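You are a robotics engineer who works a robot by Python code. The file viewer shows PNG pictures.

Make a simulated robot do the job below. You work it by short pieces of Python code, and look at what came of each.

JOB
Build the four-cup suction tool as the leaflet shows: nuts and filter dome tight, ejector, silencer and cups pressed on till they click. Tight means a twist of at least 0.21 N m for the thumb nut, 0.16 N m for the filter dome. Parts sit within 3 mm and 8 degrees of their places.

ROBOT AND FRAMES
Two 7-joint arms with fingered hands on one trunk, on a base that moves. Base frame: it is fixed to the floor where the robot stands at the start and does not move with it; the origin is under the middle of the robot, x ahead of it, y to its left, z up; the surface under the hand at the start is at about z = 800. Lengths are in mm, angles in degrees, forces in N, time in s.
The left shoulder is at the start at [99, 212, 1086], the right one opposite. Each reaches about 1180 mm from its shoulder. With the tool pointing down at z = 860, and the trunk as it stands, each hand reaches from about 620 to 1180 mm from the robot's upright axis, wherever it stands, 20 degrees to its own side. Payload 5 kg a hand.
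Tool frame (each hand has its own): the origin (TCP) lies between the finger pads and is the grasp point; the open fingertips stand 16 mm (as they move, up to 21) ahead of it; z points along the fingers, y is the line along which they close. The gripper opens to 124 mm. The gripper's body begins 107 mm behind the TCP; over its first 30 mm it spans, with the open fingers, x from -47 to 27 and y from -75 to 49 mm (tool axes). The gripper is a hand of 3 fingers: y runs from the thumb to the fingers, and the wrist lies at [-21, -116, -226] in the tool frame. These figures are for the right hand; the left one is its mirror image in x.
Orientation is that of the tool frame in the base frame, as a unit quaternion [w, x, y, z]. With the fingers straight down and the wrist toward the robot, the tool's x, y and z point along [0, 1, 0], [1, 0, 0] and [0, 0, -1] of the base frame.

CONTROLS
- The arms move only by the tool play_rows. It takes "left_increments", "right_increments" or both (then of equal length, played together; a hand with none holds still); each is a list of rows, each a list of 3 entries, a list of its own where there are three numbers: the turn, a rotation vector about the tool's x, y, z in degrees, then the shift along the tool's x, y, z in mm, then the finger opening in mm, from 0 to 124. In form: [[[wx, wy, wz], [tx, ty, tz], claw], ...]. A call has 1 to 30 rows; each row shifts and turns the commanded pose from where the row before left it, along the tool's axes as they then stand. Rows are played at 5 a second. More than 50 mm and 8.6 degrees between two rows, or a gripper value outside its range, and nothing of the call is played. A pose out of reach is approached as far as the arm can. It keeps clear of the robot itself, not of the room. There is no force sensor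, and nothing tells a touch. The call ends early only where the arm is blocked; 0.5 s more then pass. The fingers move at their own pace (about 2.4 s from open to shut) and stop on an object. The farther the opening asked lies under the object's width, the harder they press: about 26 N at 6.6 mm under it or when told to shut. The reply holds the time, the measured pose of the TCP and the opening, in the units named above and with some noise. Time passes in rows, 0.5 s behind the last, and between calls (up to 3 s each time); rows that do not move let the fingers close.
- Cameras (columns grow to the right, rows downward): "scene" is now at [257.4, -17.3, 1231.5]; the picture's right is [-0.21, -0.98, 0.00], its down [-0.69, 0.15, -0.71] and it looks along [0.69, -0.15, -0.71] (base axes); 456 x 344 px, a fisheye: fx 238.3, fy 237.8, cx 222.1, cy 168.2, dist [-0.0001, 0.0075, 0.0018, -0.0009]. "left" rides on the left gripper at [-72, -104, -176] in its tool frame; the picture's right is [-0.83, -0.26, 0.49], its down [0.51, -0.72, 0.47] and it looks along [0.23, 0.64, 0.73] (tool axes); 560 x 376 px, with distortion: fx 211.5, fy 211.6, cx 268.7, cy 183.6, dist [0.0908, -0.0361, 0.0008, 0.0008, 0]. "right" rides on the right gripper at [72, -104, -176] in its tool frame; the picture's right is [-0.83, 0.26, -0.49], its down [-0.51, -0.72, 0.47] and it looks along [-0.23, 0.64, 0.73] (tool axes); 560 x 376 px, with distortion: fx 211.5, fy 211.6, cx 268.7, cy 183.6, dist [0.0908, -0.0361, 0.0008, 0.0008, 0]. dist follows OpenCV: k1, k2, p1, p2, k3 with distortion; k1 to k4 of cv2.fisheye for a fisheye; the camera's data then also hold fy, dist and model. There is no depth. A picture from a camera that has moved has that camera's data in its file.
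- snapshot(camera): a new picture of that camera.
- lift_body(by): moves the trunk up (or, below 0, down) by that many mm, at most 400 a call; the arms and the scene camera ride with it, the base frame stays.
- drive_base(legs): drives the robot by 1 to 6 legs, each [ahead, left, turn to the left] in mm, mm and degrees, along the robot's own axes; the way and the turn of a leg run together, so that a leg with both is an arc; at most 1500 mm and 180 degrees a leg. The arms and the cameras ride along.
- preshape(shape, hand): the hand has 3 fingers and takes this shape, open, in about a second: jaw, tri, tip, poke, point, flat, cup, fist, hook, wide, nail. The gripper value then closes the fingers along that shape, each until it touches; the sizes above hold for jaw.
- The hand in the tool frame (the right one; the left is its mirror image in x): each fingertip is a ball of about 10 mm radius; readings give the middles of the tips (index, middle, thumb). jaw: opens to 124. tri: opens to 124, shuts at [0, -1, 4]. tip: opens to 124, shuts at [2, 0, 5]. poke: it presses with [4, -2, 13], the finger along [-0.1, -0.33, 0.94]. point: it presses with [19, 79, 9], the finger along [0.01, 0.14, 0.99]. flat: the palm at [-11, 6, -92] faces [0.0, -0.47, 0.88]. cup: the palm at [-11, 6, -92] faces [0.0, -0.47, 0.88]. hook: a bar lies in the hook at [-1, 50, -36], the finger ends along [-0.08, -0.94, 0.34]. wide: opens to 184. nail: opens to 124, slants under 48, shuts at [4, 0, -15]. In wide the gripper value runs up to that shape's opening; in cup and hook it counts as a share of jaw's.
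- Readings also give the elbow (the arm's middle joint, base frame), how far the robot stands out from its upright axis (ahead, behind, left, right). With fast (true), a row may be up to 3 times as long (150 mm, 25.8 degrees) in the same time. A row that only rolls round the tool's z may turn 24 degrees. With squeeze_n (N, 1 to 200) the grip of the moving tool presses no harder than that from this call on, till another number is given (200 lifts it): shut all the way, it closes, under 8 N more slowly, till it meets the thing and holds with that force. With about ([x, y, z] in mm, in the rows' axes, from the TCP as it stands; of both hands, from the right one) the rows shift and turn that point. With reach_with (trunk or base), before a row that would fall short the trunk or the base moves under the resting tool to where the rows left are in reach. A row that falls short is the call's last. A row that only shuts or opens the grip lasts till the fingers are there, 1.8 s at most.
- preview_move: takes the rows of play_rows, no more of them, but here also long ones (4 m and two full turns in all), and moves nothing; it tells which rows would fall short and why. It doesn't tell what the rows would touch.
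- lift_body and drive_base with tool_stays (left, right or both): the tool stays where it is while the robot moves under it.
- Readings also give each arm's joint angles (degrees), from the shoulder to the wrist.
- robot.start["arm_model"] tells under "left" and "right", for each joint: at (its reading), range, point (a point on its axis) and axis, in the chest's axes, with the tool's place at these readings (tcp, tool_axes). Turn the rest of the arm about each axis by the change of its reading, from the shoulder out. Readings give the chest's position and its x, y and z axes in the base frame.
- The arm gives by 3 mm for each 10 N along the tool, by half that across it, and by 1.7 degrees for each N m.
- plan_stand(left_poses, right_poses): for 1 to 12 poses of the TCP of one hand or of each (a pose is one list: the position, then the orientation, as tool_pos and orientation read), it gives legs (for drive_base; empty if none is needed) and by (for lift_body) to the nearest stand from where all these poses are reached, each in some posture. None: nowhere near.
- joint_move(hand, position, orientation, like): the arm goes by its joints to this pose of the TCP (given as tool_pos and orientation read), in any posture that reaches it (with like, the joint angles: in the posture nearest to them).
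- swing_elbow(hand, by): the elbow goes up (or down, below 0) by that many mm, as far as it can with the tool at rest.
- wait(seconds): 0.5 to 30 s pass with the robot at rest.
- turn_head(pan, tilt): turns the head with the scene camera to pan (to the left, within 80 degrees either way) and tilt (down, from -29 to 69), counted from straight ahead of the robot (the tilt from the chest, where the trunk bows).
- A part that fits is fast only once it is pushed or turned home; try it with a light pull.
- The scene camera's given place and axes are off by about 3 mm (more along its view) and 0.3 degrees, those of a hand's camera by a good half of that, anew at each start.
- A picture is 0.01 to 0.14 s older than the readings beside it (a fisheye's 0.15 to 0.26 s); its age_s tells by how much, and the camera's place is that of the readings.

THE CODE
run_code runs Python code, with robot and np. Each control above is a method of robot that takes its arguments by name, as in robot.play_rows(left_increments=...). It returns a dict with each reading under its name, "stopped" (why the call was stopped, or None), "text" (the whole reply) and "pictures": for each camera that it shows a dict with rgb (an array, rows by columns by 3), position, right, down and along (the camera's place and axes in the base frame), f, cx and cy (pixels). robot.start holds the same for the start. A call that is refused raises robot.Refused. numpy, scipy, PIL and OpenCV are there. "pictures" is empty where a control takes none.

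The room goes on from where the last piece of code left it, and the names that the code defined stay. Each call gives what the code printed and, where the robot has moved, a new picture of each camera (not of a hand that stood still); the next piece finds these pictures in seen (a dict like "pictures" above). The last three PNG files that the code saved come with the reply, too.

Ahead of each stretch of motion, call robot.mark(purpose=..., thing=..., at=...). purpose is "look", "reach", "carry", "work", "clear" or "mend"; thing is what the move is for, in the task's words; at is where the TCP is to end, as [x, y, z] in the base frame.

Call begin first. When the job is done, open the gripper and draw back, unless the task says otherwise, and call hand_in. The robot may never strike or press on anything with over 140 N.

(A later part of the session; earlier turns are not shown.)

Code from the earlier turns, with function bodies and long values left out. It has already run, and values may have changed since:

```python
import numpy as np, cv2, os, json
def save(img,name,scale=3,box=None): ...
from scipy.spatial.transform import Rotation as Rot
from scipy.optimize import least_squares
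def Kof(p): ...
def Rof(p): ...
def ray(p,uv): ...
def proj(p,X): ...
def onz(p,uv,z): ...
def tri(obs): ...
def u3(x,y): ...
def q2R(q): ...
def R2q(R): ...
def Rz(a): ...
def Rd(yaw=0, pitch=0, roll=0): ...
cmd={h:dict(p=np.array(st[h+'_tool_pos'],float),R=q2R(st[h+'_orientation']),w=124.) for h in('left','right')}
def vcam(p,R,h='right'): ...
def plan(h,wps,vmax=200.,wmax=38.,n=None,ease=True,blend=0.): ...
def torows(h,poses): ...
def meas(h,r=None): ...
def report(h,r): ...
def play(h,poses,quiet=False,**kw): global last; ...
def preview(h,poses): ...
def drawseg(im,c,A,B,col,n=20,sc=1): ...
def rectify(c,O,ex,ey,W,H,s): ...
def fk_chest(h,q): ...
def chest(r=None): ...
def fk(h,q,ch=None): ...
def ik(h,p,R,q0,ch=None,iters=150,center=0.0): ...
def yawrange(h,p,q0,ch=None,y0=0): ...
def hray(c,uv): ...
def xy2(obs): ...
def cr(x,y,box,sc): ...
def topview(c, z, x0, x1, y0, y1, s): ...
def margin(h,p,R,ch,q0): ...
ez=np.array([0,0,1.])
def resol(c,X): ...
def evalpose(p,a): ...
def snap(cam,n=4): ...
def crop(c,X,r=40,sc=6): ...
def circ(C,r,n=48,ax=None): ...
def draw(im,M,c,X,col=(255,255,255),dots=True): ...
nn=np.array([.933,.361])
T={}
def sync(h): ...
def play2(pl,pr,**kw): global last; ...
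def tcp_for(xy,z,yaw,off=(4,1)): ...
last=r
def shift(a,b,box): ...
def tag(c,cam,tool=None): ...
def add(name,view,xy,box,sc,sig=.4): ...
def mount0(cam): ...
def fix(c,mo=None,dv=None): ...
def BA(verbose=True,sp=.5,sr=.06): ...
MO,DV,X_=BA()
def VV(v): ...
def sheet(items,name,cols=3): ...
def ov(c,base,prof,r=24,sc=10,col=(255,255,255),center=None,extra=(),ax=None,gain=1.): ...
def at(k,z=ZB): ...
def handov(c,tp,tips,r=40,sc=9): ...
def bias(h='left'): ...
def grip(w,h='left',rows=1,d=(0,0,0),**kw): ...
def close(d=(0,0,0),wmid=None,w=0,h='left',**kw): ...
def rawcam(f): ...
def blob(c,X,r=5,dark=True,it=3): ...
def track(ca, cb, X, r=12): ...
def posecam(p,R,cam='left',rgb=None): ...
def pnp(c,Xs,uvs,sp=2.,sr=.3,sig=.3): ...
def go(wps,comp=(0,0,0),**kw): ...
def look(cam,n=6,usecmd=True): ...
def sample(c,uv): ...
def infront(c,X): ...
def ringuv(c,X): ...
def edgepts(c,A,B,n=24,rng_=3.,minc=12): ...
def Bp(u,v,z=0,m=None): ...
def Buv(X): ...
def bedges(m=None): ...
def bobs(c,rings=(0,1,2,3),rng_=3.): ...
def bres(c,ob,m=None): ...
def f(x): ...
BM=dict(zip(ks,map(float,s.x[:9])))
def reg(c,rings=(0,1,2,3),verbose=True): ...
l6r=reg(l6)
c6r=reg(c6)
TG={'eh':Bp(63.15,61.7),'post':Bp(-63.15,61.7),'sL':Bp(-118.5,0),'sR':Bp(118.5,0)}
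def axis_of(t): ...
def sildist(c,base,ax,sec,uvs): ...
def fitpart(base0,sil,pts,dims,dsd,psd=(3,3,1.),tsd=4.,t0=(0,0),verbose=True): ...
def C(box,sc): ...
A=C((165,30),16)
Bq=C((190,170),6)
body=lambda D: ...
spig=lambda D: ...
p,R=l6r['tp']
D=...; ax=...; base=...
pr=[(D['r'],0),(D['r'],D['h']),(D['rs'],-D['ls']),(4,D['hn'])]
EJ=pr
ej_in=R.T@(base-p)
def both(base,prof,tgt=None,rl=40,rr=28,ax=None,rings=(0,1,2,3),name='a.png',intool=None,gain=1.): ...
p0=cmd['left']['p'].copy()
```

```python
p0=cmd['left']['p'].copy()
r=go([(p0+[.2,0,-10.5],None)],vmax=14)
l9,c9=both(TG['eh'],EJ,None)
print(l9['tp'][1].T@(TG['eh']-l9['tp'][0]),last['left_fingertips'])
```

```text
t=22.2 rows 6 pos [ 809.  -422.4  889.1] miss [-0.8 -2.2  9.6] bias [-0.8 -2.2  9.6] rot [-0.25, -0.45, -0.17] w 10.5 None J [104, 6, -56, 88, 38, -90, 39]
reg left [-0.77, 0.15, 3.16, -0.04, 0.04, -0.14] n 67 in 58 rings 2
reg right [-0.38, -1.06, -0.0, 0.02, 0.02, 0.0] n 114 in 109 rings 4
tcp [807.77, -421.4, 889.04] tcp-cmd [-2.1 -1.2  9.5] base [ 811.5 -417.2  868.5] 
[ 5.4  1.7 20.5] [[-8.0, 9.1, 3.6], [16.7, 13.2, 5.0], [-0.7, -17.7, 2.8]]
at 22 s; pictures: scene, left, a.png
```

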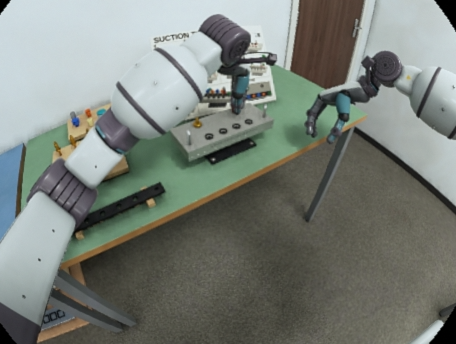

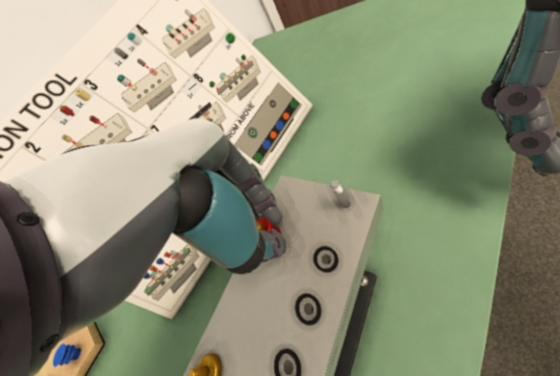

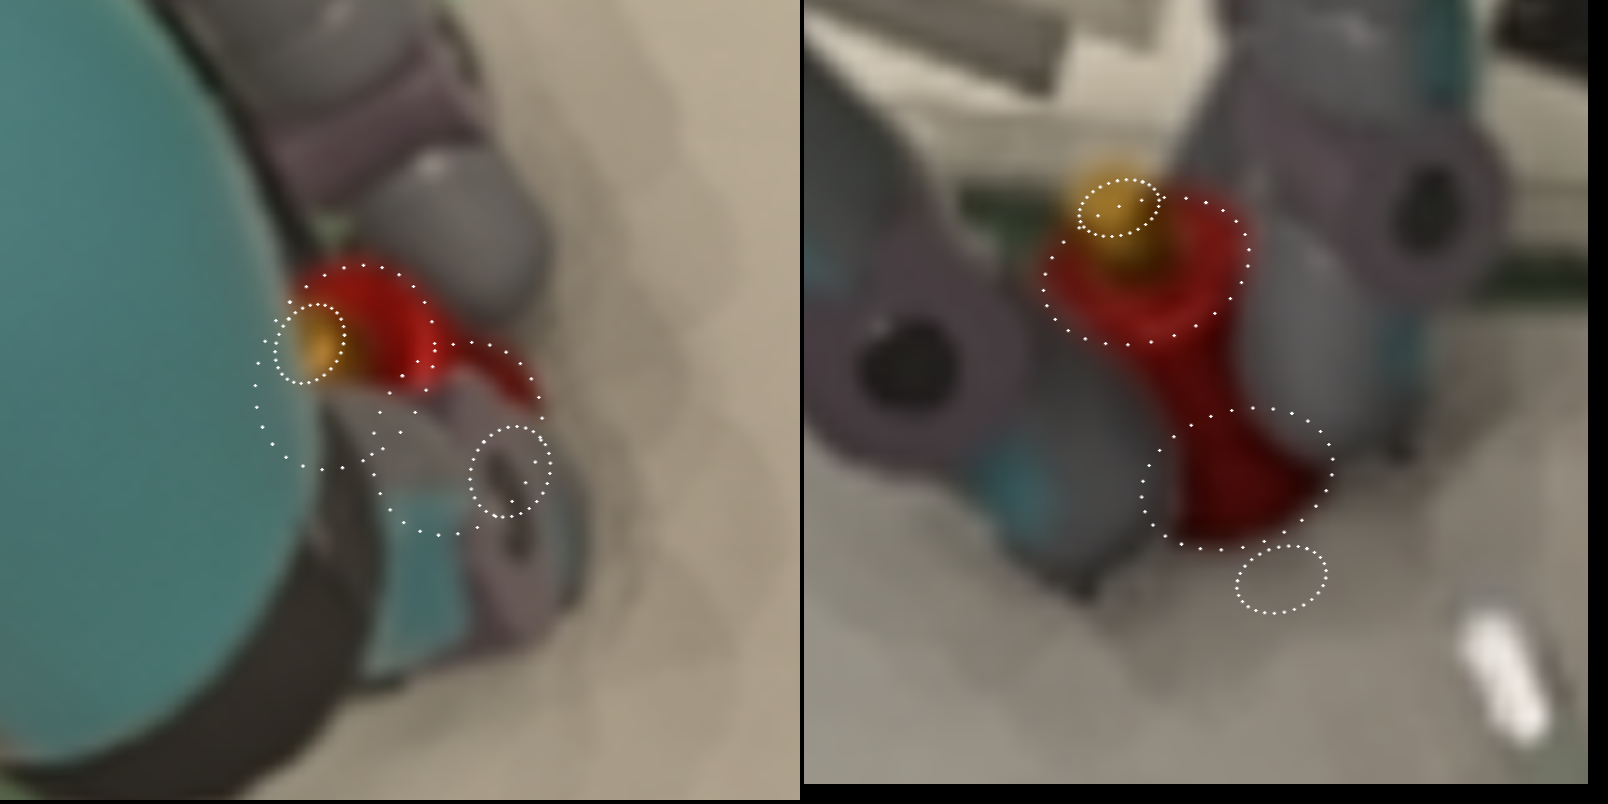

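```python
p0=cmd['left']['p'].copy()
r=go([(p0+[.3,0,-4],None)],vmax=12)
l10,c10=both(TG['eh'],EJ,None)
def trk3(ca,cb,X,r=6):
    return track(ca,cb,X,r)-proj(cb,X)
top=TG['eh']+[0,0,28]
print('top shift px',np.round(trk3(c9,c10,top),2).tolist(),'px per mm down',np.round(proj(c10,top-ez)-proj(c10,top),2).tolist())
```

```text
t=23.1 rows 4 pos [ 806.9 -423.2  887.9] miss [-3.2 -3.  12.4] bias [-3.2 -3.  12.4] rot [-0.35, -0.51, -0.17] w 11.1 None J [104, 6, -56, 88, 38, -90, 39]
reg left [-0.16, -0.04, 4.22, -0.04, 0.03, -0.1] n 65 in 59 rings 2
reg right [-0.7, -0.89, 0.12, 0.02, -0.0, -0.02] n 114 in 109 rings 4
tcp [807.76, -421.71, 888.07] tcp-cmd [-2.4 -1.5 12.6] base [ 811.5 -417.2  868.5] 
top shift px [0.42, 0.13] px per mm down [0.3, 0.69]
at 23 s; pictures: scene, a.png
```

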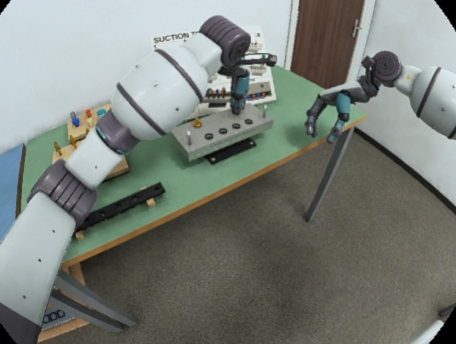

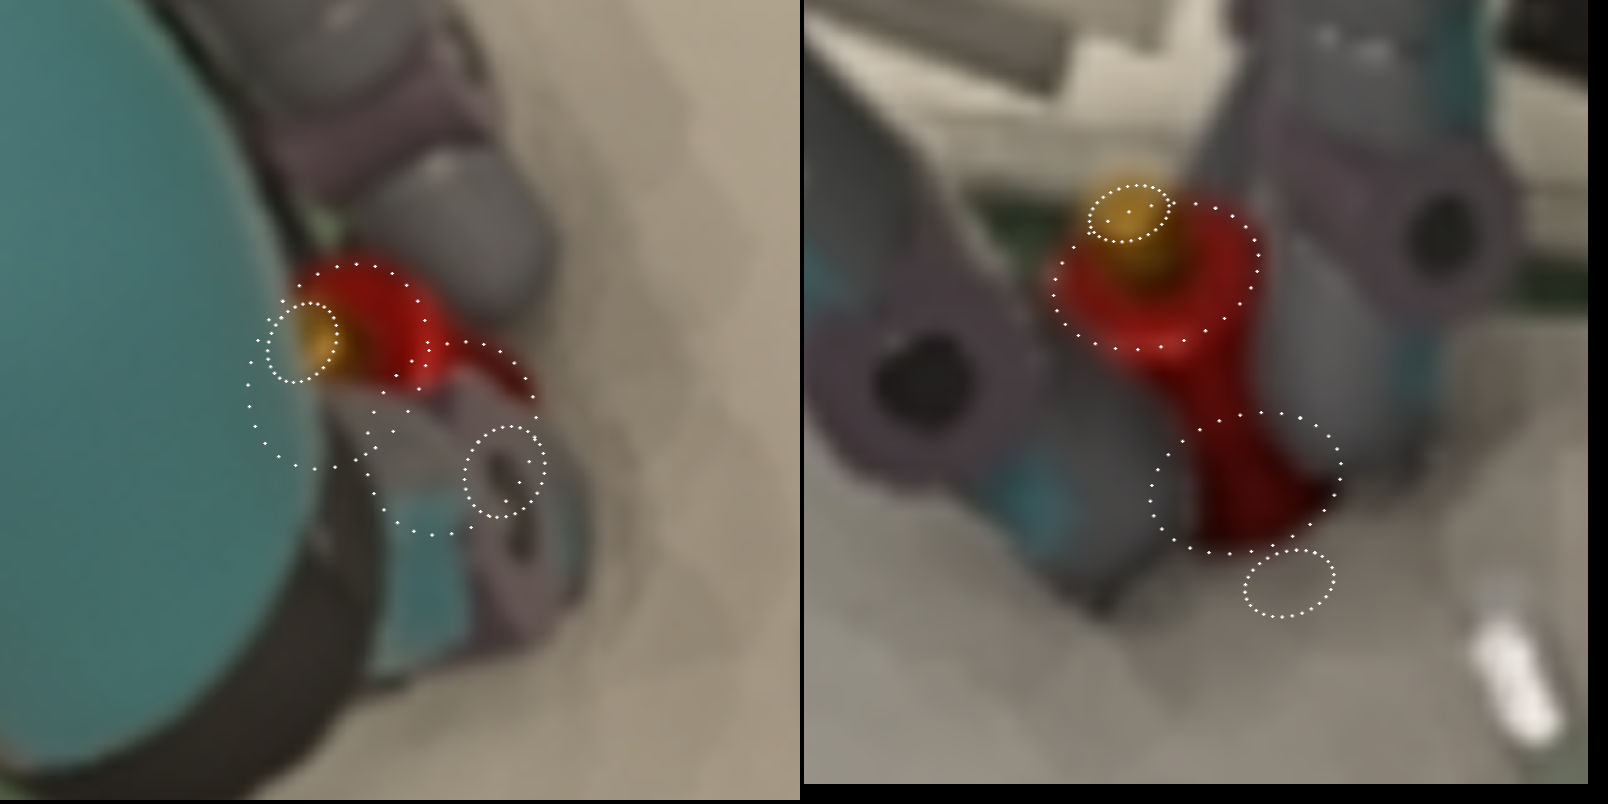

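```python
p0=cmd['left']['p'].copy()
robot.mark(purpose='work',thing='ejector (light pull to check the click)',at=[809,-421,890])
r=go([([809.3,-420.6,893.0],None)],vmax=25)
l11,c11=both(TG['eh'],EJ,None)
print('top shift px',np.round(trk3(c10,c11,top),2).tolist(),last['left_width'])
```

```text
t=24.5 rows 6 pos [ 808.4 -421.9  891.1] miss [-0.9 -1.3 -1.9] bias [-0.9 -1.3 -1.9] rot [-0.16, 0.03, -0.02] w 10.2 None J [104, 6, -56, 88, 38, -90, 40]
reg left [-0.65, -0.08, -1.87, -0.02, 0.04, -0.17] n 66 in 62 rings 2
reg right [-0.31, -0.93, -0.79, 0.01, 0.01, -0.04] n 114 in 111 rings 4
tcp [807.91, -421.14, 889.6] tcp-cmd [-1.4 -0.5 -3.4] base [ 811.5 -417.2  868.5] 
top shift px [-0.19, -0.23] 10.2
at 25 s; pictures: scene, a.png
```

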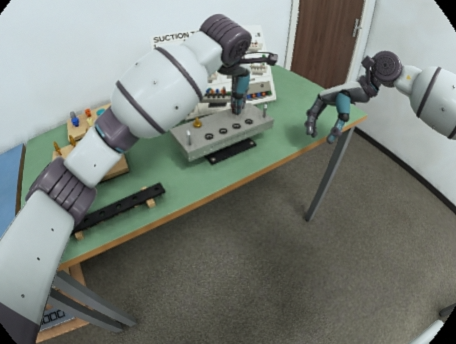

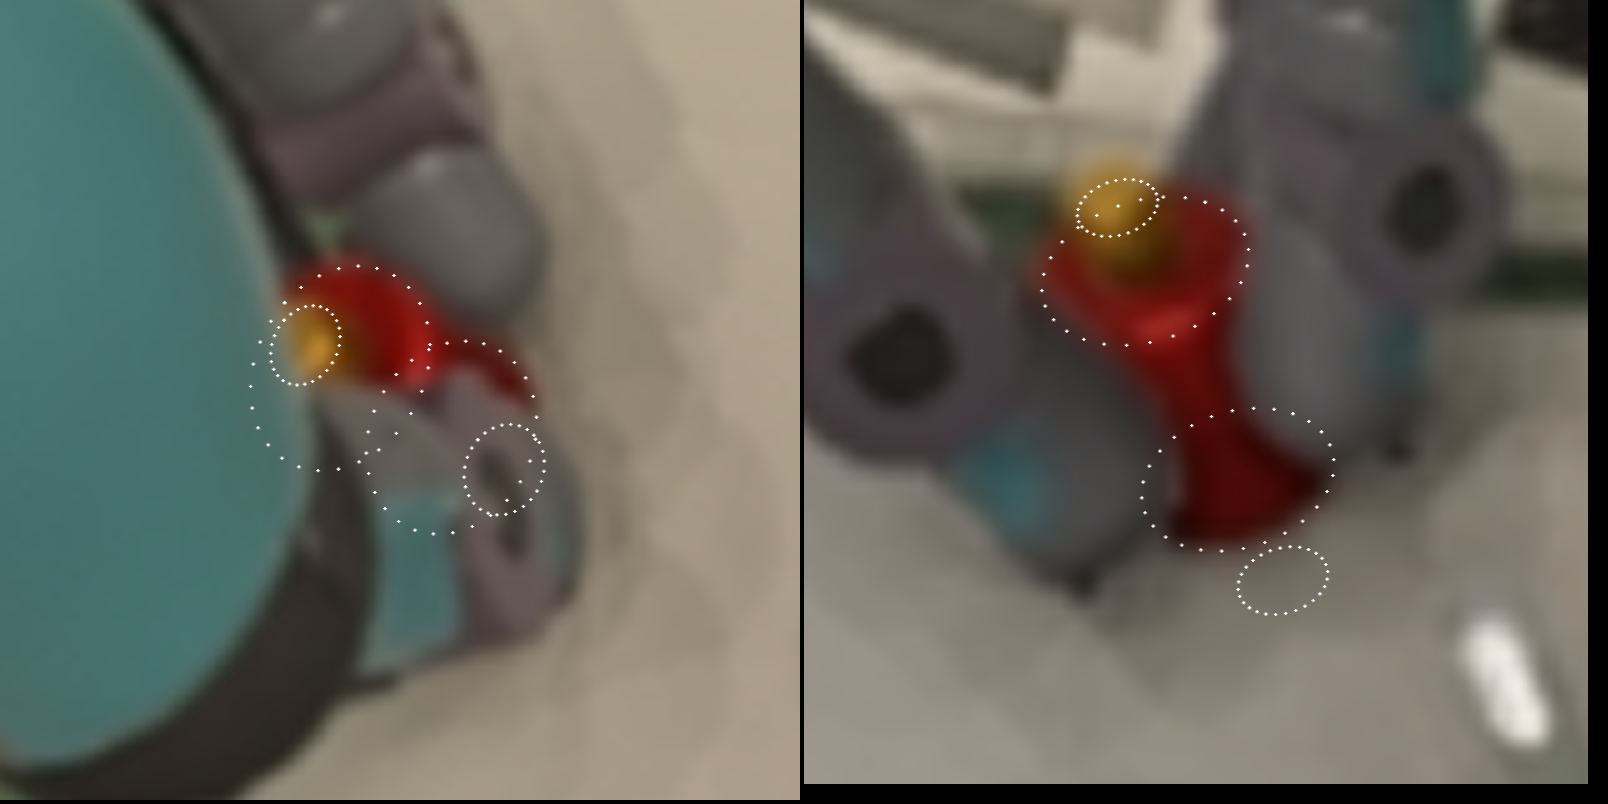

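```python
def ontool(c,uv,tp,x):
    p,R=tp;o=R.T@(c['position']-p);d=R.T@ray(c,uv);return o+d*(x-o[0])/d[0]
A=C((165,30),16)
for nm,xy,x in(('idxDIP',(735,248),-17),('idxDIP outer',(842,245),-17),('thumbIP',(78,422),-10),('idx low',(690,578),-8),('idx nail',(742,480),-12),('idx pad',(505,400),-8),('th low',(315,738),-2),('th pad',(425,570),0),('th back',(130,565),-5)):
    print(nm,ontool(c6r,A(xy)[0],l6r['tp'],x))
p,R=l6r['tp'];im,M=crop(c6r,p+R@[0,10,-30],62,9)
for y in(-60,-40,-20,0,20,40,60,80): draw(im,M,c6r,np.array([p+R@[-8,y,z] for z in np.linspace(-80,20,6)]),(255,255,0),False)
for z in(20,0,-20,-40,-60): draw(im,M,c6r,np.array([p+R@[-8,y,z] for y in np.linspace(-60,80,6)]),(0,255,255),False)
sheet([im],'a.png',1)
```

```text
idxDIP [-17.   24.1  -8.4]
idxDIP outer [-17.   32.9  -4.5]
thumbIP [-10.  -27.5 -16.8]
idx low [-8.  13.4 18.3]
idx nail [-12.   19.6  10.7]
idx pad [-8.   4.3 -1.8]
th low [ -2.  -21.3  17.6]
th pad [ 0.  -5.7 11.6]
th back [ -5.  -28.4  -3.4]
at 25 s; pictures: a.png
```

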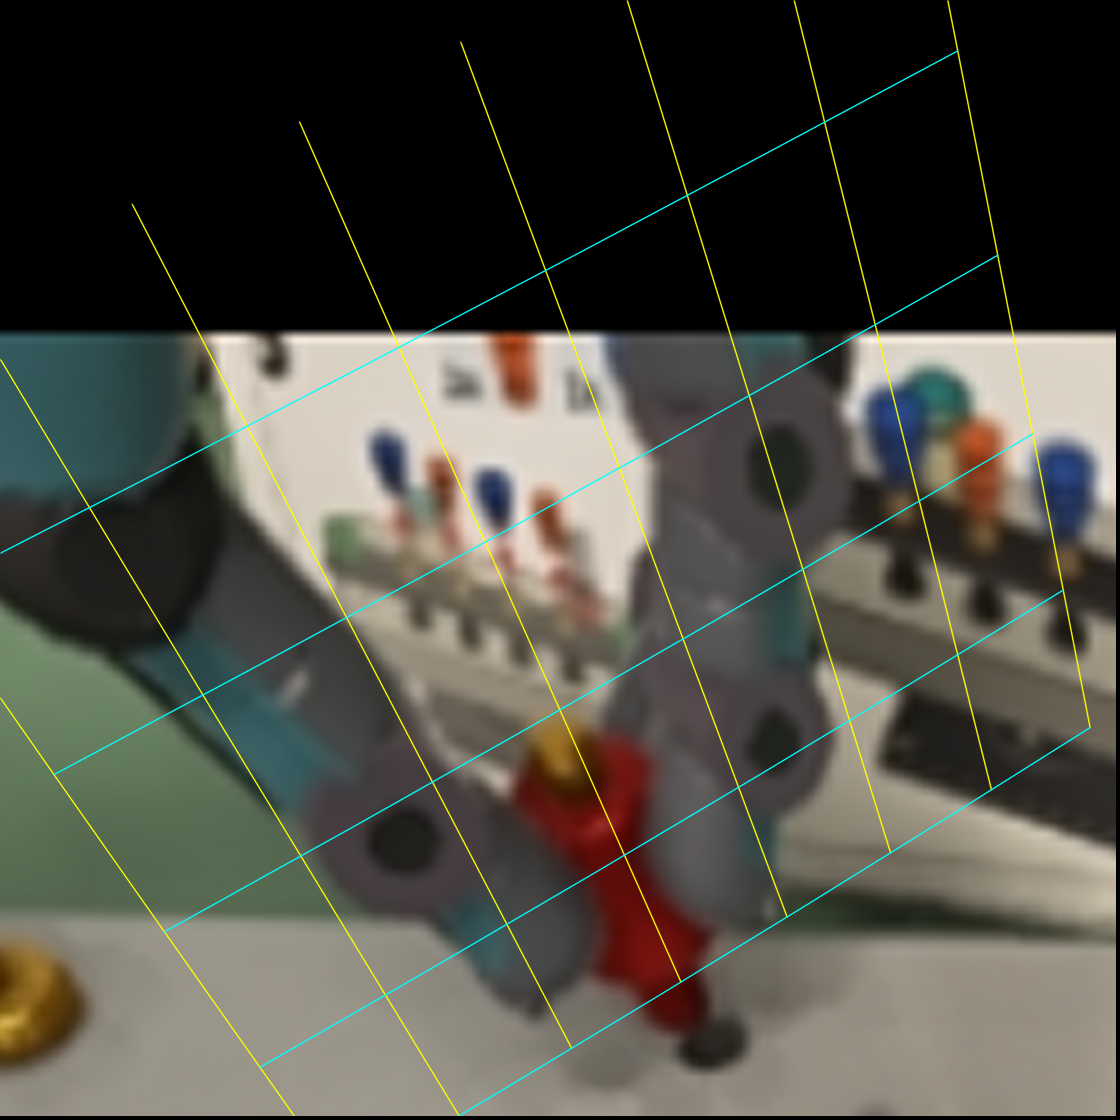

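```python
def handballs(w):
    y=w/2+9.8;out=[]
    def seg(a,b,ra,rb,n=5):
        for t in np.linspace(0,1,n): out.append(np.r_[np.array(a)*(1-t)+np.array(b)*t,ra*(1-t)+rb*t])
    for x in(-8.2,15.6):
        seg((x,y,5),(x,y+14,-9),10,11);seg((x,y+14,-9),(x,y+31,-33),11,12.5);seg((x,y+31,-33),(x,50,-90),12.5,14)
    seg((0,-y,3),(0,-y-9.5,-17),10.5,12);seg((0,-y-9.5,-17),(0,-y*.5-33,-55),12,15)
    return np.array(out)
OBS={}
def setob(k,xy,r,z1,z0=800): OBS[k]=(np.array(xy[:2],float),r,z0,z1)
for k,r_,z in(('filt',10,842),('dome',17.5,858),('orL',11,846.5),('orR',11,846.5),('blL',15,847),('blR',15,847),('sil',9.5,853),('nutL',17.5,834),('nutR',17.5,834),('spc1',11,843),('spc2',11,843)): setob(k,X_[k],r_,z)
for k in T:
    if k not in X_: X_[k]=T[k]+[0,-1.8,-1.2]
    if k.startswith('pg'): setob(k,X_[k],4.5,828)
    if k.startswith('sp_'): setob(k,X_[k],8,838)
    if k.startswith('pl'): setob(k,X_[k],8,871)
setob('pg_sil',onz(VV('l3'),cr(245,987,(215,150),6),828),4.5,828);print(OBS['pg_sil'])
setob('ejB',TG['eh'],10.5,899);setob('sL',TG['sL'],4,910);setob('sR',TG['sR'],4,910);setob('post',TG['post'],10,891)
def clear(p,R,w,skip=(),wall=1058):
    hb=handballs(w);X=p+hb[:,:3]@R.T;res={'wall':(wall-X[:,:2]@nn-hb[:,3]).min()}
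    for k,(c,r_,z0,z1) in OBS.items():
        if k in skip: continue
        dr=np.maximum(np.linalg.norm(X[:,:2]-c,axis=1)-r_,0);dz=np.maximum(X[:,2]-z1,0);res[k]=(np.hypot(dr,dz)-hb[:,3]).min()
    k=min(res,key=res.get);return round(float(res[k]),1),k
def yawscan(k,z,ws,yaws=range(-70,41,10),xy=None,off=(4.5,1.5),skip=()):
    xy=X_[k] if xy is None else xy
    print(k,[(y,)+min(clear(tcp_for(xy,z,y,off),Rd(y),w,(k,)+tuple(skip)) for w in ws) for y in yaws])
yawscan('filt',838,(11,34))
yawscan('sil',843,(10,32),range(-90,41,10))
yawscan('dome',850,(30,50),skip=('filt','sil'))
```

```text
(array([993.5, 143.2]), 4.5, 800, 828)
filt [(-70, -11.4, 'dome'), (-60, -11.4, 'dome'), (-50, -11.4, 'dome'), (-40, -11.3, 'dome'), (-30, -6.1, 'dome'), (-20, -0.6, 'dome'), (-10, 3.7, 'dome'), (0, 4.6, 'orL'), (10, 4.2, 'orL'), (20, 6.6, 'orL'), (30, 4.3, 'orL'), (40, 2.8, 'blL')]
sil [(-90, 0.6, 'pg_sil'), (-80, 1.8, 'pg_sil'), (-70, 1.7, 'orL'), (-60, 2.5, 'orL'), (-50, 5.4, 'pg_sil'), (-40, 3.9, 'pg_sil'), (-30, 2.6, 'pg_sil'), (-20, 1.8, 'pg_sil'), (-10, -1.2, 'wall'), (0, -3.7, 'wall'), (10, -4.5, 'wall'), (20, -3.6, 'wall'), (30, -4.7, 'wall'), (40, -4.6, 'wall')]
dome [(-70, -3.3, 'blR'), (-60, -5.3, 'blR'), (-50, -5.2, 'blR'), (-40, -2.4, 'blR'), (-30, 2.9, 'blR'), (-20, 9.2, 'blR'), (-10, 14.4, 'blR'), (0, 15.5, 'orR'), (10, 18.7, 'orR'), (20, 24.2, 'orR'), (30, 22.5, 'orL'), (40, 20.9, 'orL')]
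at 25 s; pictures: none, as the robot has not moved
```

```python
def release(w,up,thing,d=(0,0,0),R=None,vmax=110,**kw):
    p=cmd['left']['p']+np.array(d,float);Rc=cmd['left']['R'];w0=cmd['left']['w']
    robot.mark(purpose='clear',thing=thing,at=(p+[0,0,up]).round().tolist())
    pre=([(p,Rc,w0)] if np.linalg.norm(d)>0 else [])+[(p,Rc,w)]
    old=dict(cmd['left']);cmd['left'].update(p=p,w=w);poses=plan('left',[(p+[0,0,up],R,w)],vmax=vmax);cmd['left'].update(old)
    t=preview('left',pre+poses);assert 'every row is in reach' in t,t
    r=play('left',pre+poses,quiet=True,**kw);print('released t',r['time'],meas('left')[0],r['left_width'],r['stopped']);return r
BS=np.array([-1.2,0.3,-0.5])  # true minus commanded, at the boards
release(34,32,'ejector',d=(0,0,-2))
c12=reg(look('right',12))
g=tcp_for(X_['filt'],838,0,(4.5,1.5))-BS
robot.mark(purpose='reach',thing='filter element',at=g.round().tolist())
r=go([((812,-380,952),Rd(-19),34),((835,-150,950),Rd(-8),34),(g+[-12,-22,75],Rd(0),33),(g+[0,0,40],Rd(0),32),(g+[0,0,30],Rd(0),32),(g,Rd(0),32)],vmax=180,blend=.15)
l12=look('left')
FI=[(9.7,0),(9.7,24),(4.5,24)]
sheet([ov(l12,at('filt',818),FI,r=40,sc=10),ov(c12,TG['eh'],EJ[:2]+EJ[3:],r=28,sc=14)],'a.png',2)
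```

```text
released t 27.0 [ 807.  -420.1  923.5] 34.0 None
reg right [-0.51, -0.76, -0.74, 0.02, 0.03, 0.02] n 121 in 118 rings 4
t=31.2 rows 19 pos [944.9  56.2 838.5] miss [-1.2 -0.5  0. ] bias [-1.2 -0.5  0. ] rot [-0.24, 0.24, -0.16] w 32.6 None J [100, 37, -46, 78, 46, -77, 26]
at 31 s; pictures: scene, left, a.png
```

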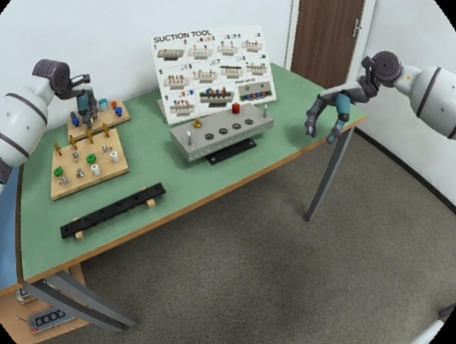

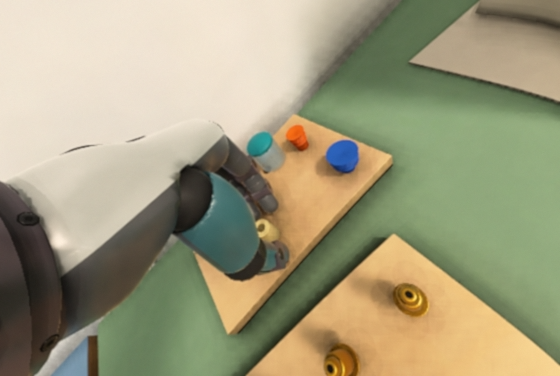

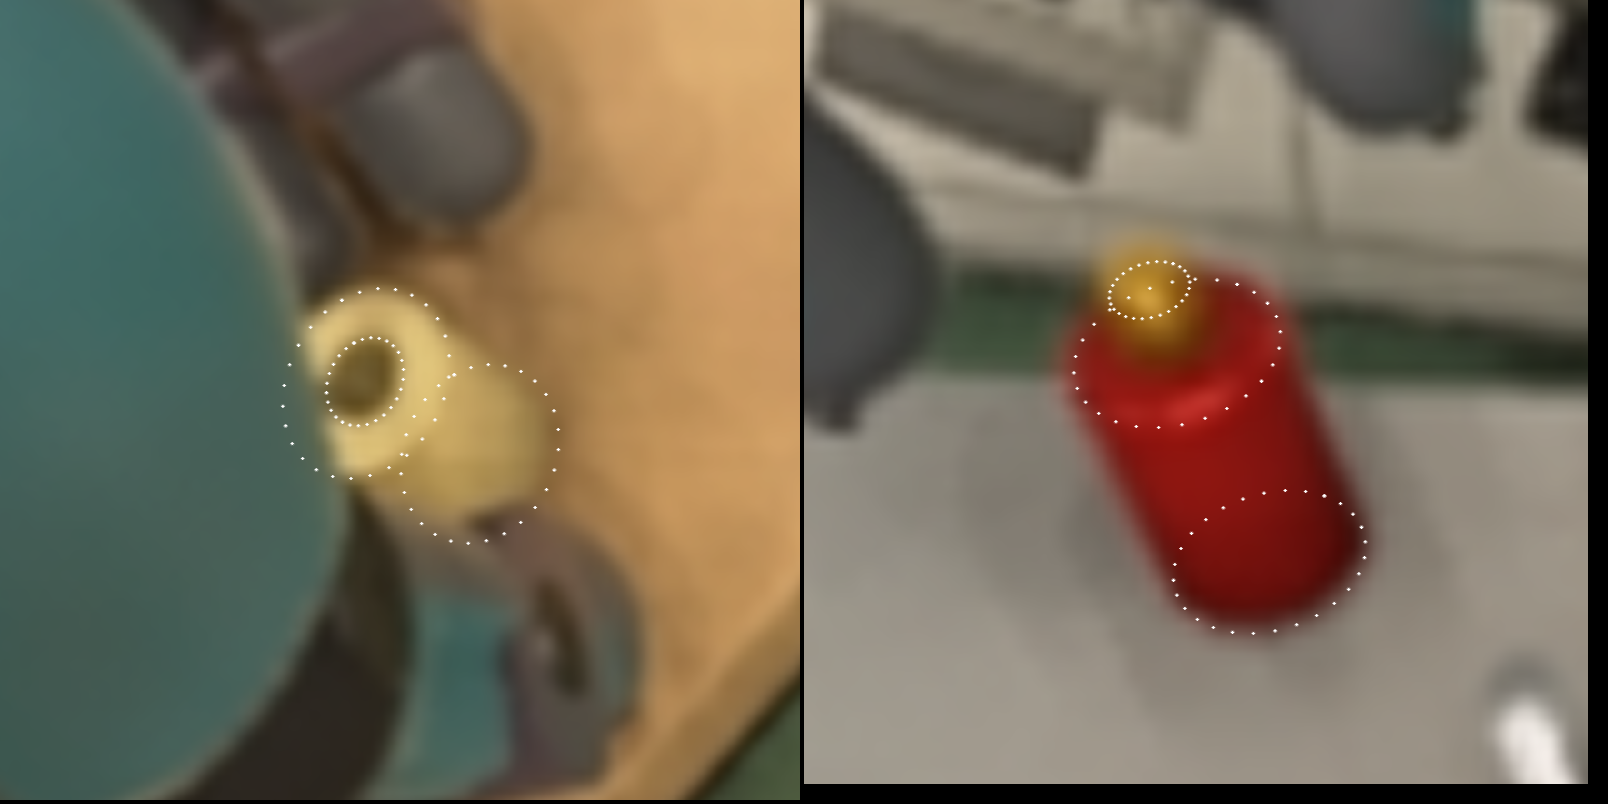

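```python
r=close(squeeze_n=15)
l13=look('left')
p0=cmd['left']['p'].copy()
BB=np.array([-1.2,-.6,-1.2])  # true minus commanded, at the block
hv=tcp_for(TG['post'],917,-10,(4.7,1.5))-BB
robot.mark(purpose='carry',thing='filter element',at=(hv-[0,0,23]).round().tolist())
r=go([(p0+[0,0,28],None),(p0+[-3,-2,55],None),((890,-10,930),Rd(-3)),((800,-170,950),Rd(-8)),(hv+[3,14,30],Rd(-10)),(hv,Rd(-10))],vmax=180,blend=.16)
fi_in=np.array([4.7,1.5,20])
l14,c14=both(None,FI,(TG['post'],[(10,0),(10,5),(4,5),(4,20)]),intool=fi_in)
print(last['left_fingertips'])
```

```text
t=32.7 closed pos [944.9  56.3 838.4] bias [-1.2 -0.4 -0.1] w 9.0 tips [[-7.5, 7.0, 5.7], [16.3, 16.4, 5.4], [-0.2, -15.8, 2.8]] None
t=36.3 rows 16 pos [ 763.9 -301.3  920.2] miss [-1.6  1.6  2. ] bias [-1.6  1.6  2. ] rot [-0.24, 0.1, -0.14] w 5.8 None J [104, 19, -55, 104, 41, -100, 52]
reg left [-0.34, 1.64, -0.26, -0.1, -0.03, -0.11] n 114 in 111 rings 4
reg right [-0.15, -0.59, -0.08, 0.05, 0.02, 0.01] n 119 in 116 rings 4
tcp [763.53, -299.72, 918.92] tcp-cmd [-2.   3.1  0.7] base [ 765.8 -295.5  898.9] ('rel tgt', array([-0.8,  3.6, 30.4]))
[[-8.9, 2.5, 3.6], [16.3, 16.4, 5.4], [-0.9, -11.8, 2.0]]
at 36 s; pictures: scene, left, a.png
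```

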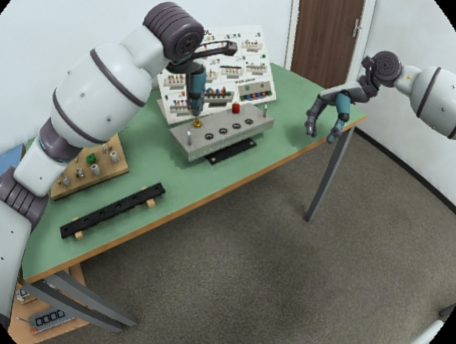

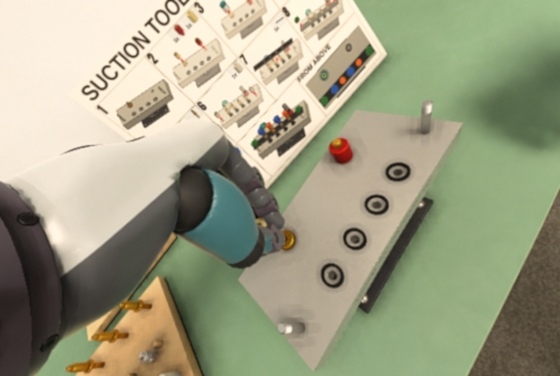

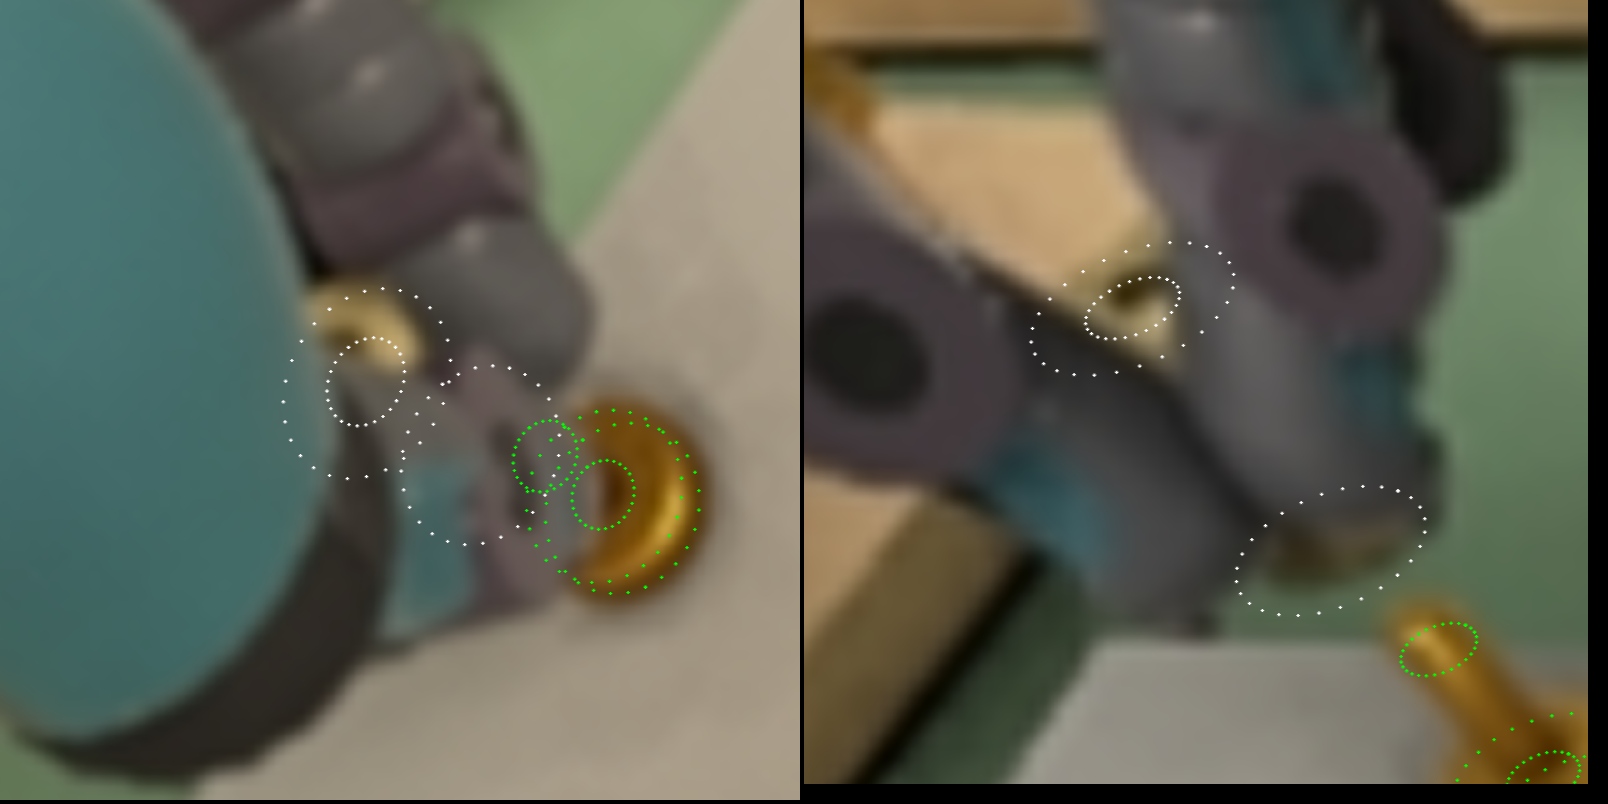

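```python
def zoom(c,box,sc,gain=1.):
    a=cv2.resize(c['rgb'][box[1]:box[3],box[0]:box[2]],None,fx=sc,fy=sc,interpolation=cv2.INTER_CUBIC)
    if gain!=1: a=np.clip(255*(a/255.)**(1/gain),0,255).astype(np.uint8)
    return a
def zbox(c,X,r):
    u,v=proj(c,np.array(X,float)).round().astype(int);u=int(np.clip(u,r,c['rgb'].shape[1]-r));v=int(np.clip(v,r,c['rgb'].shape[0]-r));return (u-r,v-r,u+r,v+r)
class Z:
    """two zoomed panels side by side; Z.L / Z.R turn sheet pixels into camera pixels"""
    def __init__(s,l,c,X,rl=32,rr=32,gain=1.3,name='b.png',Xr=None):
        s.bl=zbox(l,X,rl);s.br=zbox(c,X if Xr is None else Xr,rr);s.sl=800//(2*rl);s.sr=800//(2*rr)
        a=zoom(l,s.bl,s.sl,gain);b=zoom(c,s.br,s.sr,gain);s.off=max(a.shape[1],b.shape[1])+4;sheet([a,b],name,2)
    def L(s,*ps): return [cr(x,y,s.bl,s.sl) for x,y in ps]
    def R(s,*ps): return [cr(x-s.off,y,s.br,s.sr) for x,y in ps]
z=Z(l14,c14,TG['post']+[0,0,30],33,33,1.5)
```

```text
at 36 s; pictures: b.png
```

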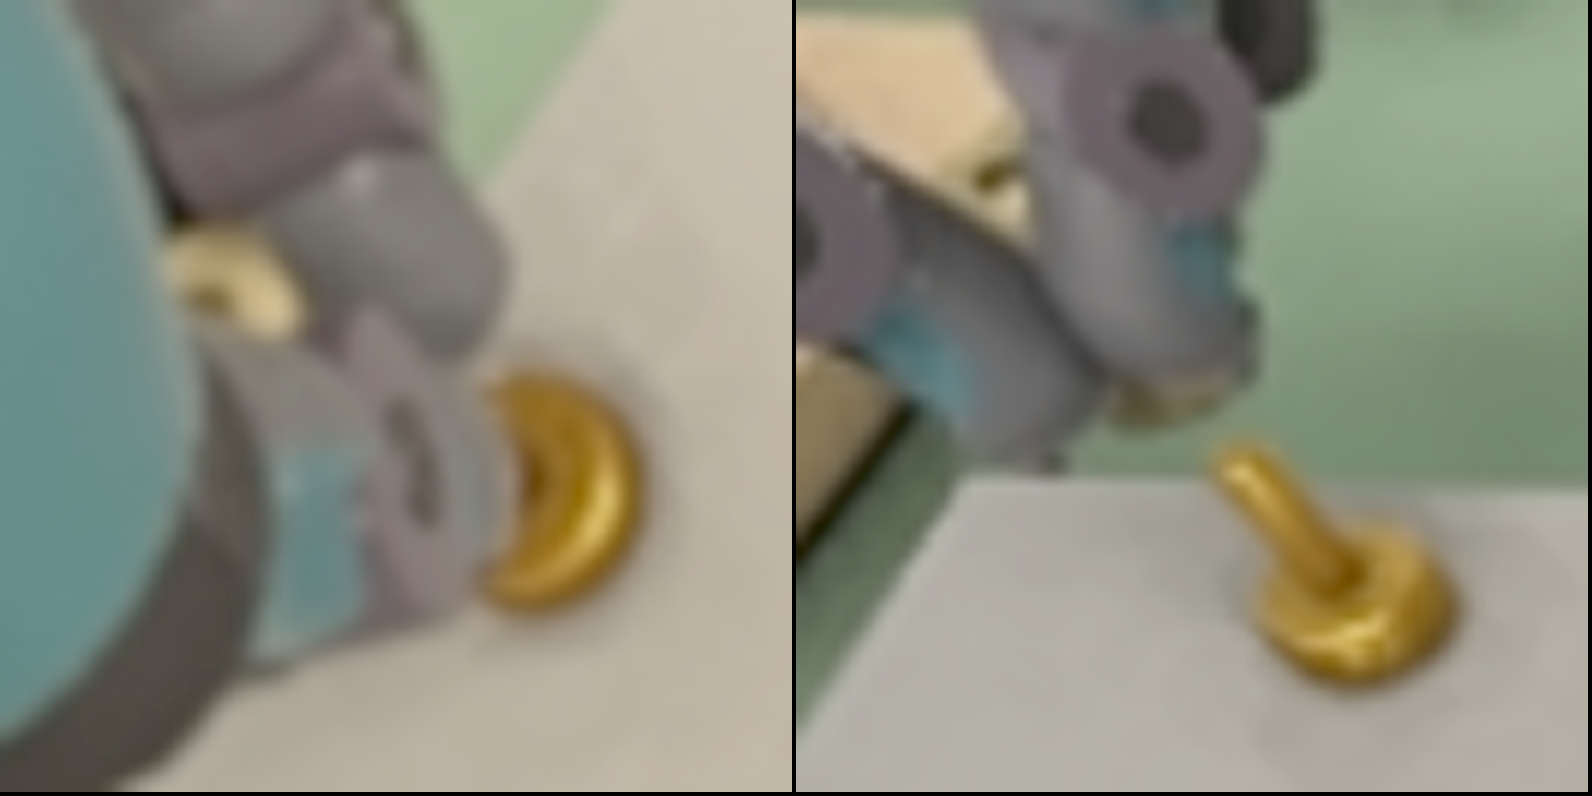

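```python
s14=look('scene',10)
p,R=l14['tp']
cyl=lambda D:[(D['r'],0),(D['r'],D['h'])];topc=lambda D:[(D['r'],D['h'])]
base,ax,D=fitpart(p+R@[7,3,20],[(c14,cyl,z.R((1115,420),(1150,432),(1195,420),(1225,400))),(l14,topc,z.L((190,230),(235,222),(280,255),(303,300),(295,330)))],
 [(c14,lambda D:D['h'],z.R((992,180))[0])],dict(r=9.6,h=24),dict(r=.2,h=.4),tsd=5)
print('in tool',R.T@(base-p),'rel',base-TG['post'])
pb,pax,PD=fitpart(TG['post'],[(c14,cyl,z.R((1258,605),(1290,665),(1350,690),(1420,668),(1460,605),(1440,550),(1400,525))),(l14,cyl,z.L((530,372),(600,395),(645,480),(620,570),(540,615))),
 (c14,lambda D:[(D['rp'],5),(D['rp'],D['hp'])],z.R((1213,470),(1240,443),(1280,462),(1250,525),(1335,528),(1285,565)))],[],dict(r=11,h=6,rp=3.8,hp=21),dict(r=2,h=2,rp=1,hp=2),psd=(1,1,.05),tsd=.05)
print(pb-TG['post'])
POST=[(PD['r'],0),(PD['r'],PD['h']),(PD['rp'],PD['h']),(PD['rp'],PD['hp'])]
sheet([ov(c,base,FI,r=rr,sc=sc,ax=ax,extra=[(pb,POST,(0,255,0))],gain=1.4,center=TG['post']+[0,0,30]) for c,rr,sc in((l14,33,10),(c14,33,10),(s14,16,20))],'a.png',3)
```

```text
base [769.73, -295.29, 899.28] tilt [-3.3  3.9] sd [0.77, 1.66, 0.43, 1.8, 3.43] {'r': 9.6, 'h': 24.1} res [-0.1 -0.   0.   0.   0.1  0.4 -0.1  0.2 -0.5  0.4 -0.9]
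in tool [ 5.6  5.3 19.6] rel [ 3.1  3.8 30.8]
base [767.05, -298.97, 868.52] tilt [-0.  0.] sd [0.27, 0.39, 0.05, 0.05, 0.05] {'r': 11.5, 'h': 5.3, 'rp': 3.8, 'hp': 22.3} res [-0.1 -0.   0.   0.1 -0.2  0.7  0.4 -0.5  0.1 -0.   0.1 -0.1 -0.1  0.1 -0.1  0.1  0.   0. ]
[0.4 0.1 0. ]
at 36 s; pictures: a.png
```

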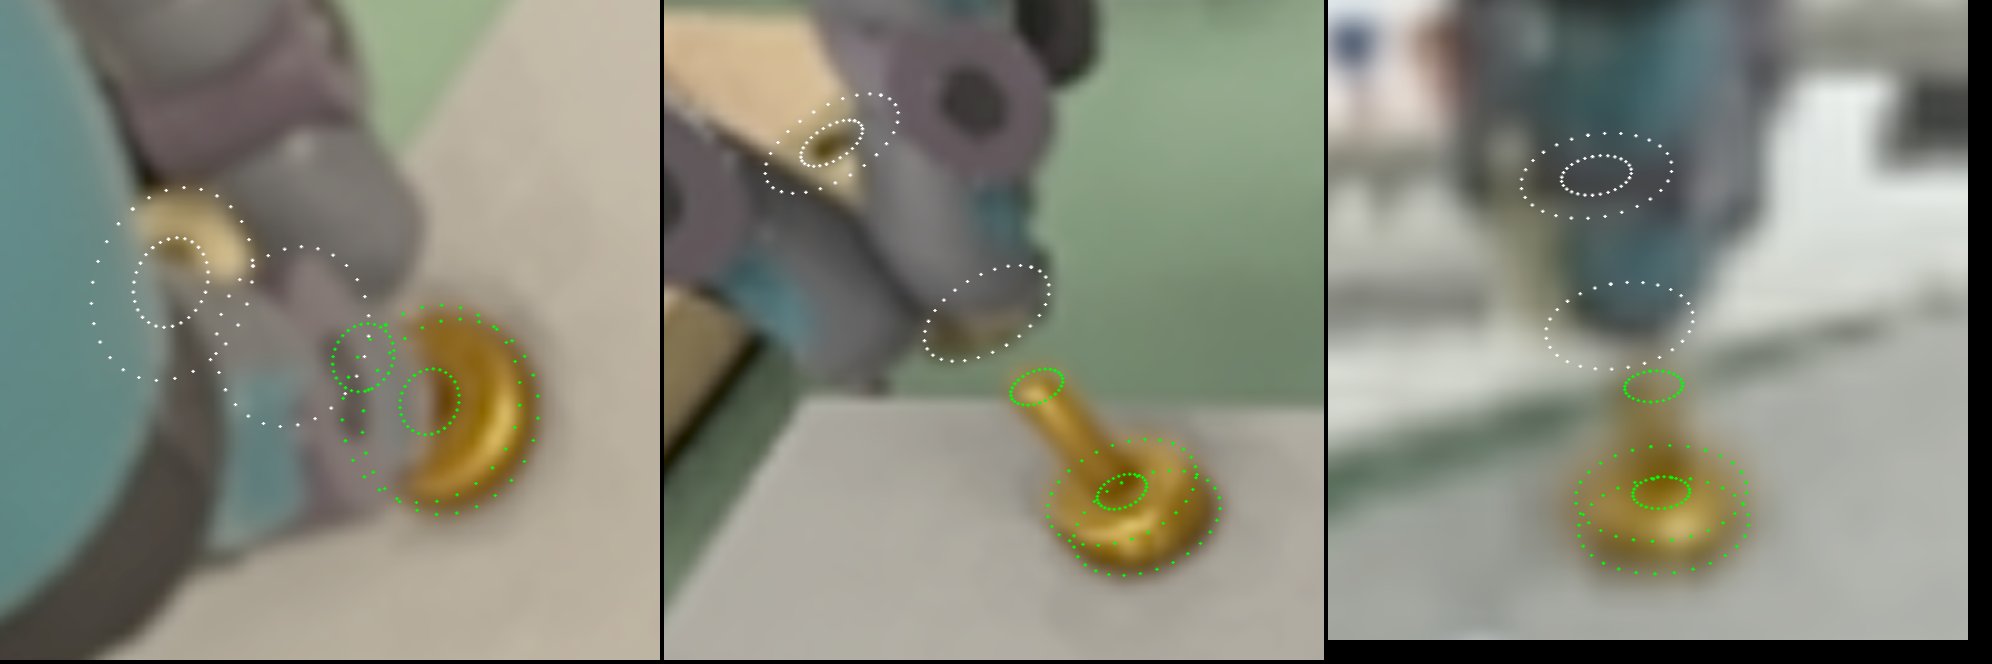

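```python
fi_in=R.T@(base-p);fi_ax=R.T@ax
r=robot.wait(seconds=0.5);last=r;print(r['time'],meas('left')[0],r['left_fingertips'])
def three(rings=(0,1,2,3)):
    l=reg(look('left'),rings,False);c=reg(look('right',12),rings,False);s=look('scene',12)
    print('tcp',np.round(l['tp'][0],2).tolist(),'tcp-cmd',l['tp'][0]-cmd['left']['p']);return l,c,s
l15,c15,s15=three()
p,R=l15['tp'];base=p+R@fi_in;ax=R@fi_ax;print(base-pb)
sheet([ov(c,base,FI,r=rr,sc=sc,ax=ax,extra=[(pb,POST,(0,255,0))],gain=1.4,center=TG['post']+[0,0,30]) for c,rr,sc in((l15,33,9),(c15,33,9),(s15,16,18))],'a.png',3)
```

```text
36.8 [ 763.9 -300.1  917.7] [[-8.9, 2.5, 3.6], [16.3, 16.4, 5.4], [-0.9, -11.8, 2.0]]
tcp [763.57, -299.99, 917.78] tcp-cmd [-2.   2.9 -0.4]
[ 2.7  3.4 29.6]
at 37 s; pictures: scene, a.png
```

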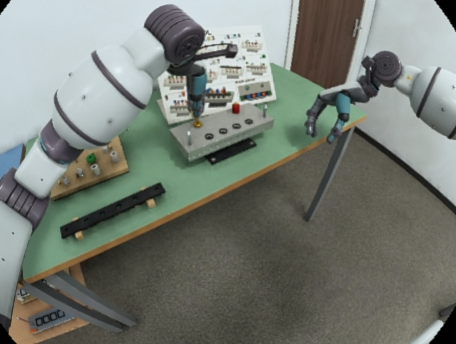

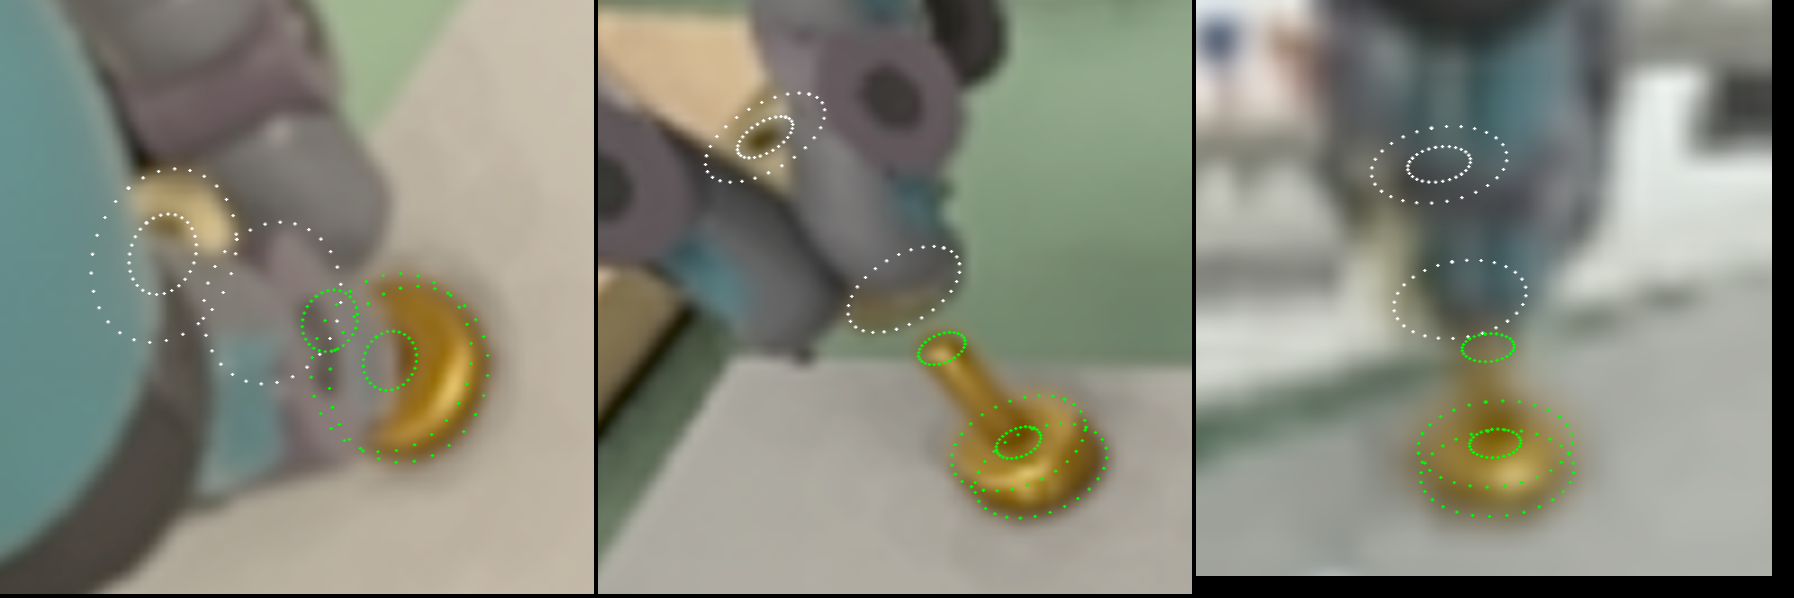

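```python
def settle(n=2): return [(cmd['left']['p'].copy(),cmd['left']['R'],cmd['left']['w'])]*n
def go(wps,hold=2,vmax=200.,wmax=38.,blend=.2,n=None,ease=True,quiet=False,h='left',**kw):
    poses=plan(h,wps,vmax=vmax,wmax=wmax,blend=blend,n=n,ease=ease);poses+=[poses[-1]]*hold
    t=preview(h,poses)
    if 'every row is in reach' not in t: print('NOT MOVED:',t);raise RuntimeError('reach')
    r=play(h,poses,quiet=True,**kw);p,R=meas(h)
    if not quiet:
        e=np.degrees(Rot.from_matrix(R@cmd[h]['R'].T).as_rotvec())
        print(f"t={r['time']} rows {len(poses)} pos",p,'read-cmd',bias(h),'rot',np.round(e,2).tolist(),'w',r[h+'_width'],r['stopped'],'J',np.round(r[h+'_joint angles']).astype(int).tolist())
    if 'out of reach' in r['text'] or r['stopped']: print(r['text']);raise RuntimeError('short')
    return r
def by(d,vmax=20,hold=1,R=None,**kw): return go([(cmd['left']['p']+np.array(d,float),R)],vmax=vmax,hold=hold,**kw)
def show(l,c,s,base,prof,ax=None,extra=(),center=None,rl=33,rr=33,rs=16,gain=1.4,name='a.png',W=600):
    sheet([ov(cc,base,prof,r=r_,sc=W//(2*r_),ax=ax,extra=extra,gain=gain,center=center) for cc,r_ in((l,rl),(c,rr),(s,rs))],name,3)
TG['post']=pb.copy()
by((-2.7,-4.2,-4.5))
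l16,c16,s16=three();p,R=l16['tp'];fi_in=fi_in+[.8,0,0];fi_ax=R.T@axis_of((-3,2));base=p+R@fi_in;ax=R@fi_ax;print(base-pb)
show(l16,c16,s16,base,FI,ax,[(pb,POST,(0,255,0))],pb+[0,0,28])
```

```text
t=38.2 rows 5 pos [ 762.8 -305.7  913. ] read-cmd [-0.   1.4 -0.7] rot [-0.24, 0.1, -0.14] w 5.9 None J [104, 18, -56, 104, 40, -100, 53]
tcp [762.55, -305.2, 912.9] tcp-cmd [-0.3  1.9 -0.8]
[ 1.8 -1.  24.7]
at 38 s; pictures: scene, left, a.png
```

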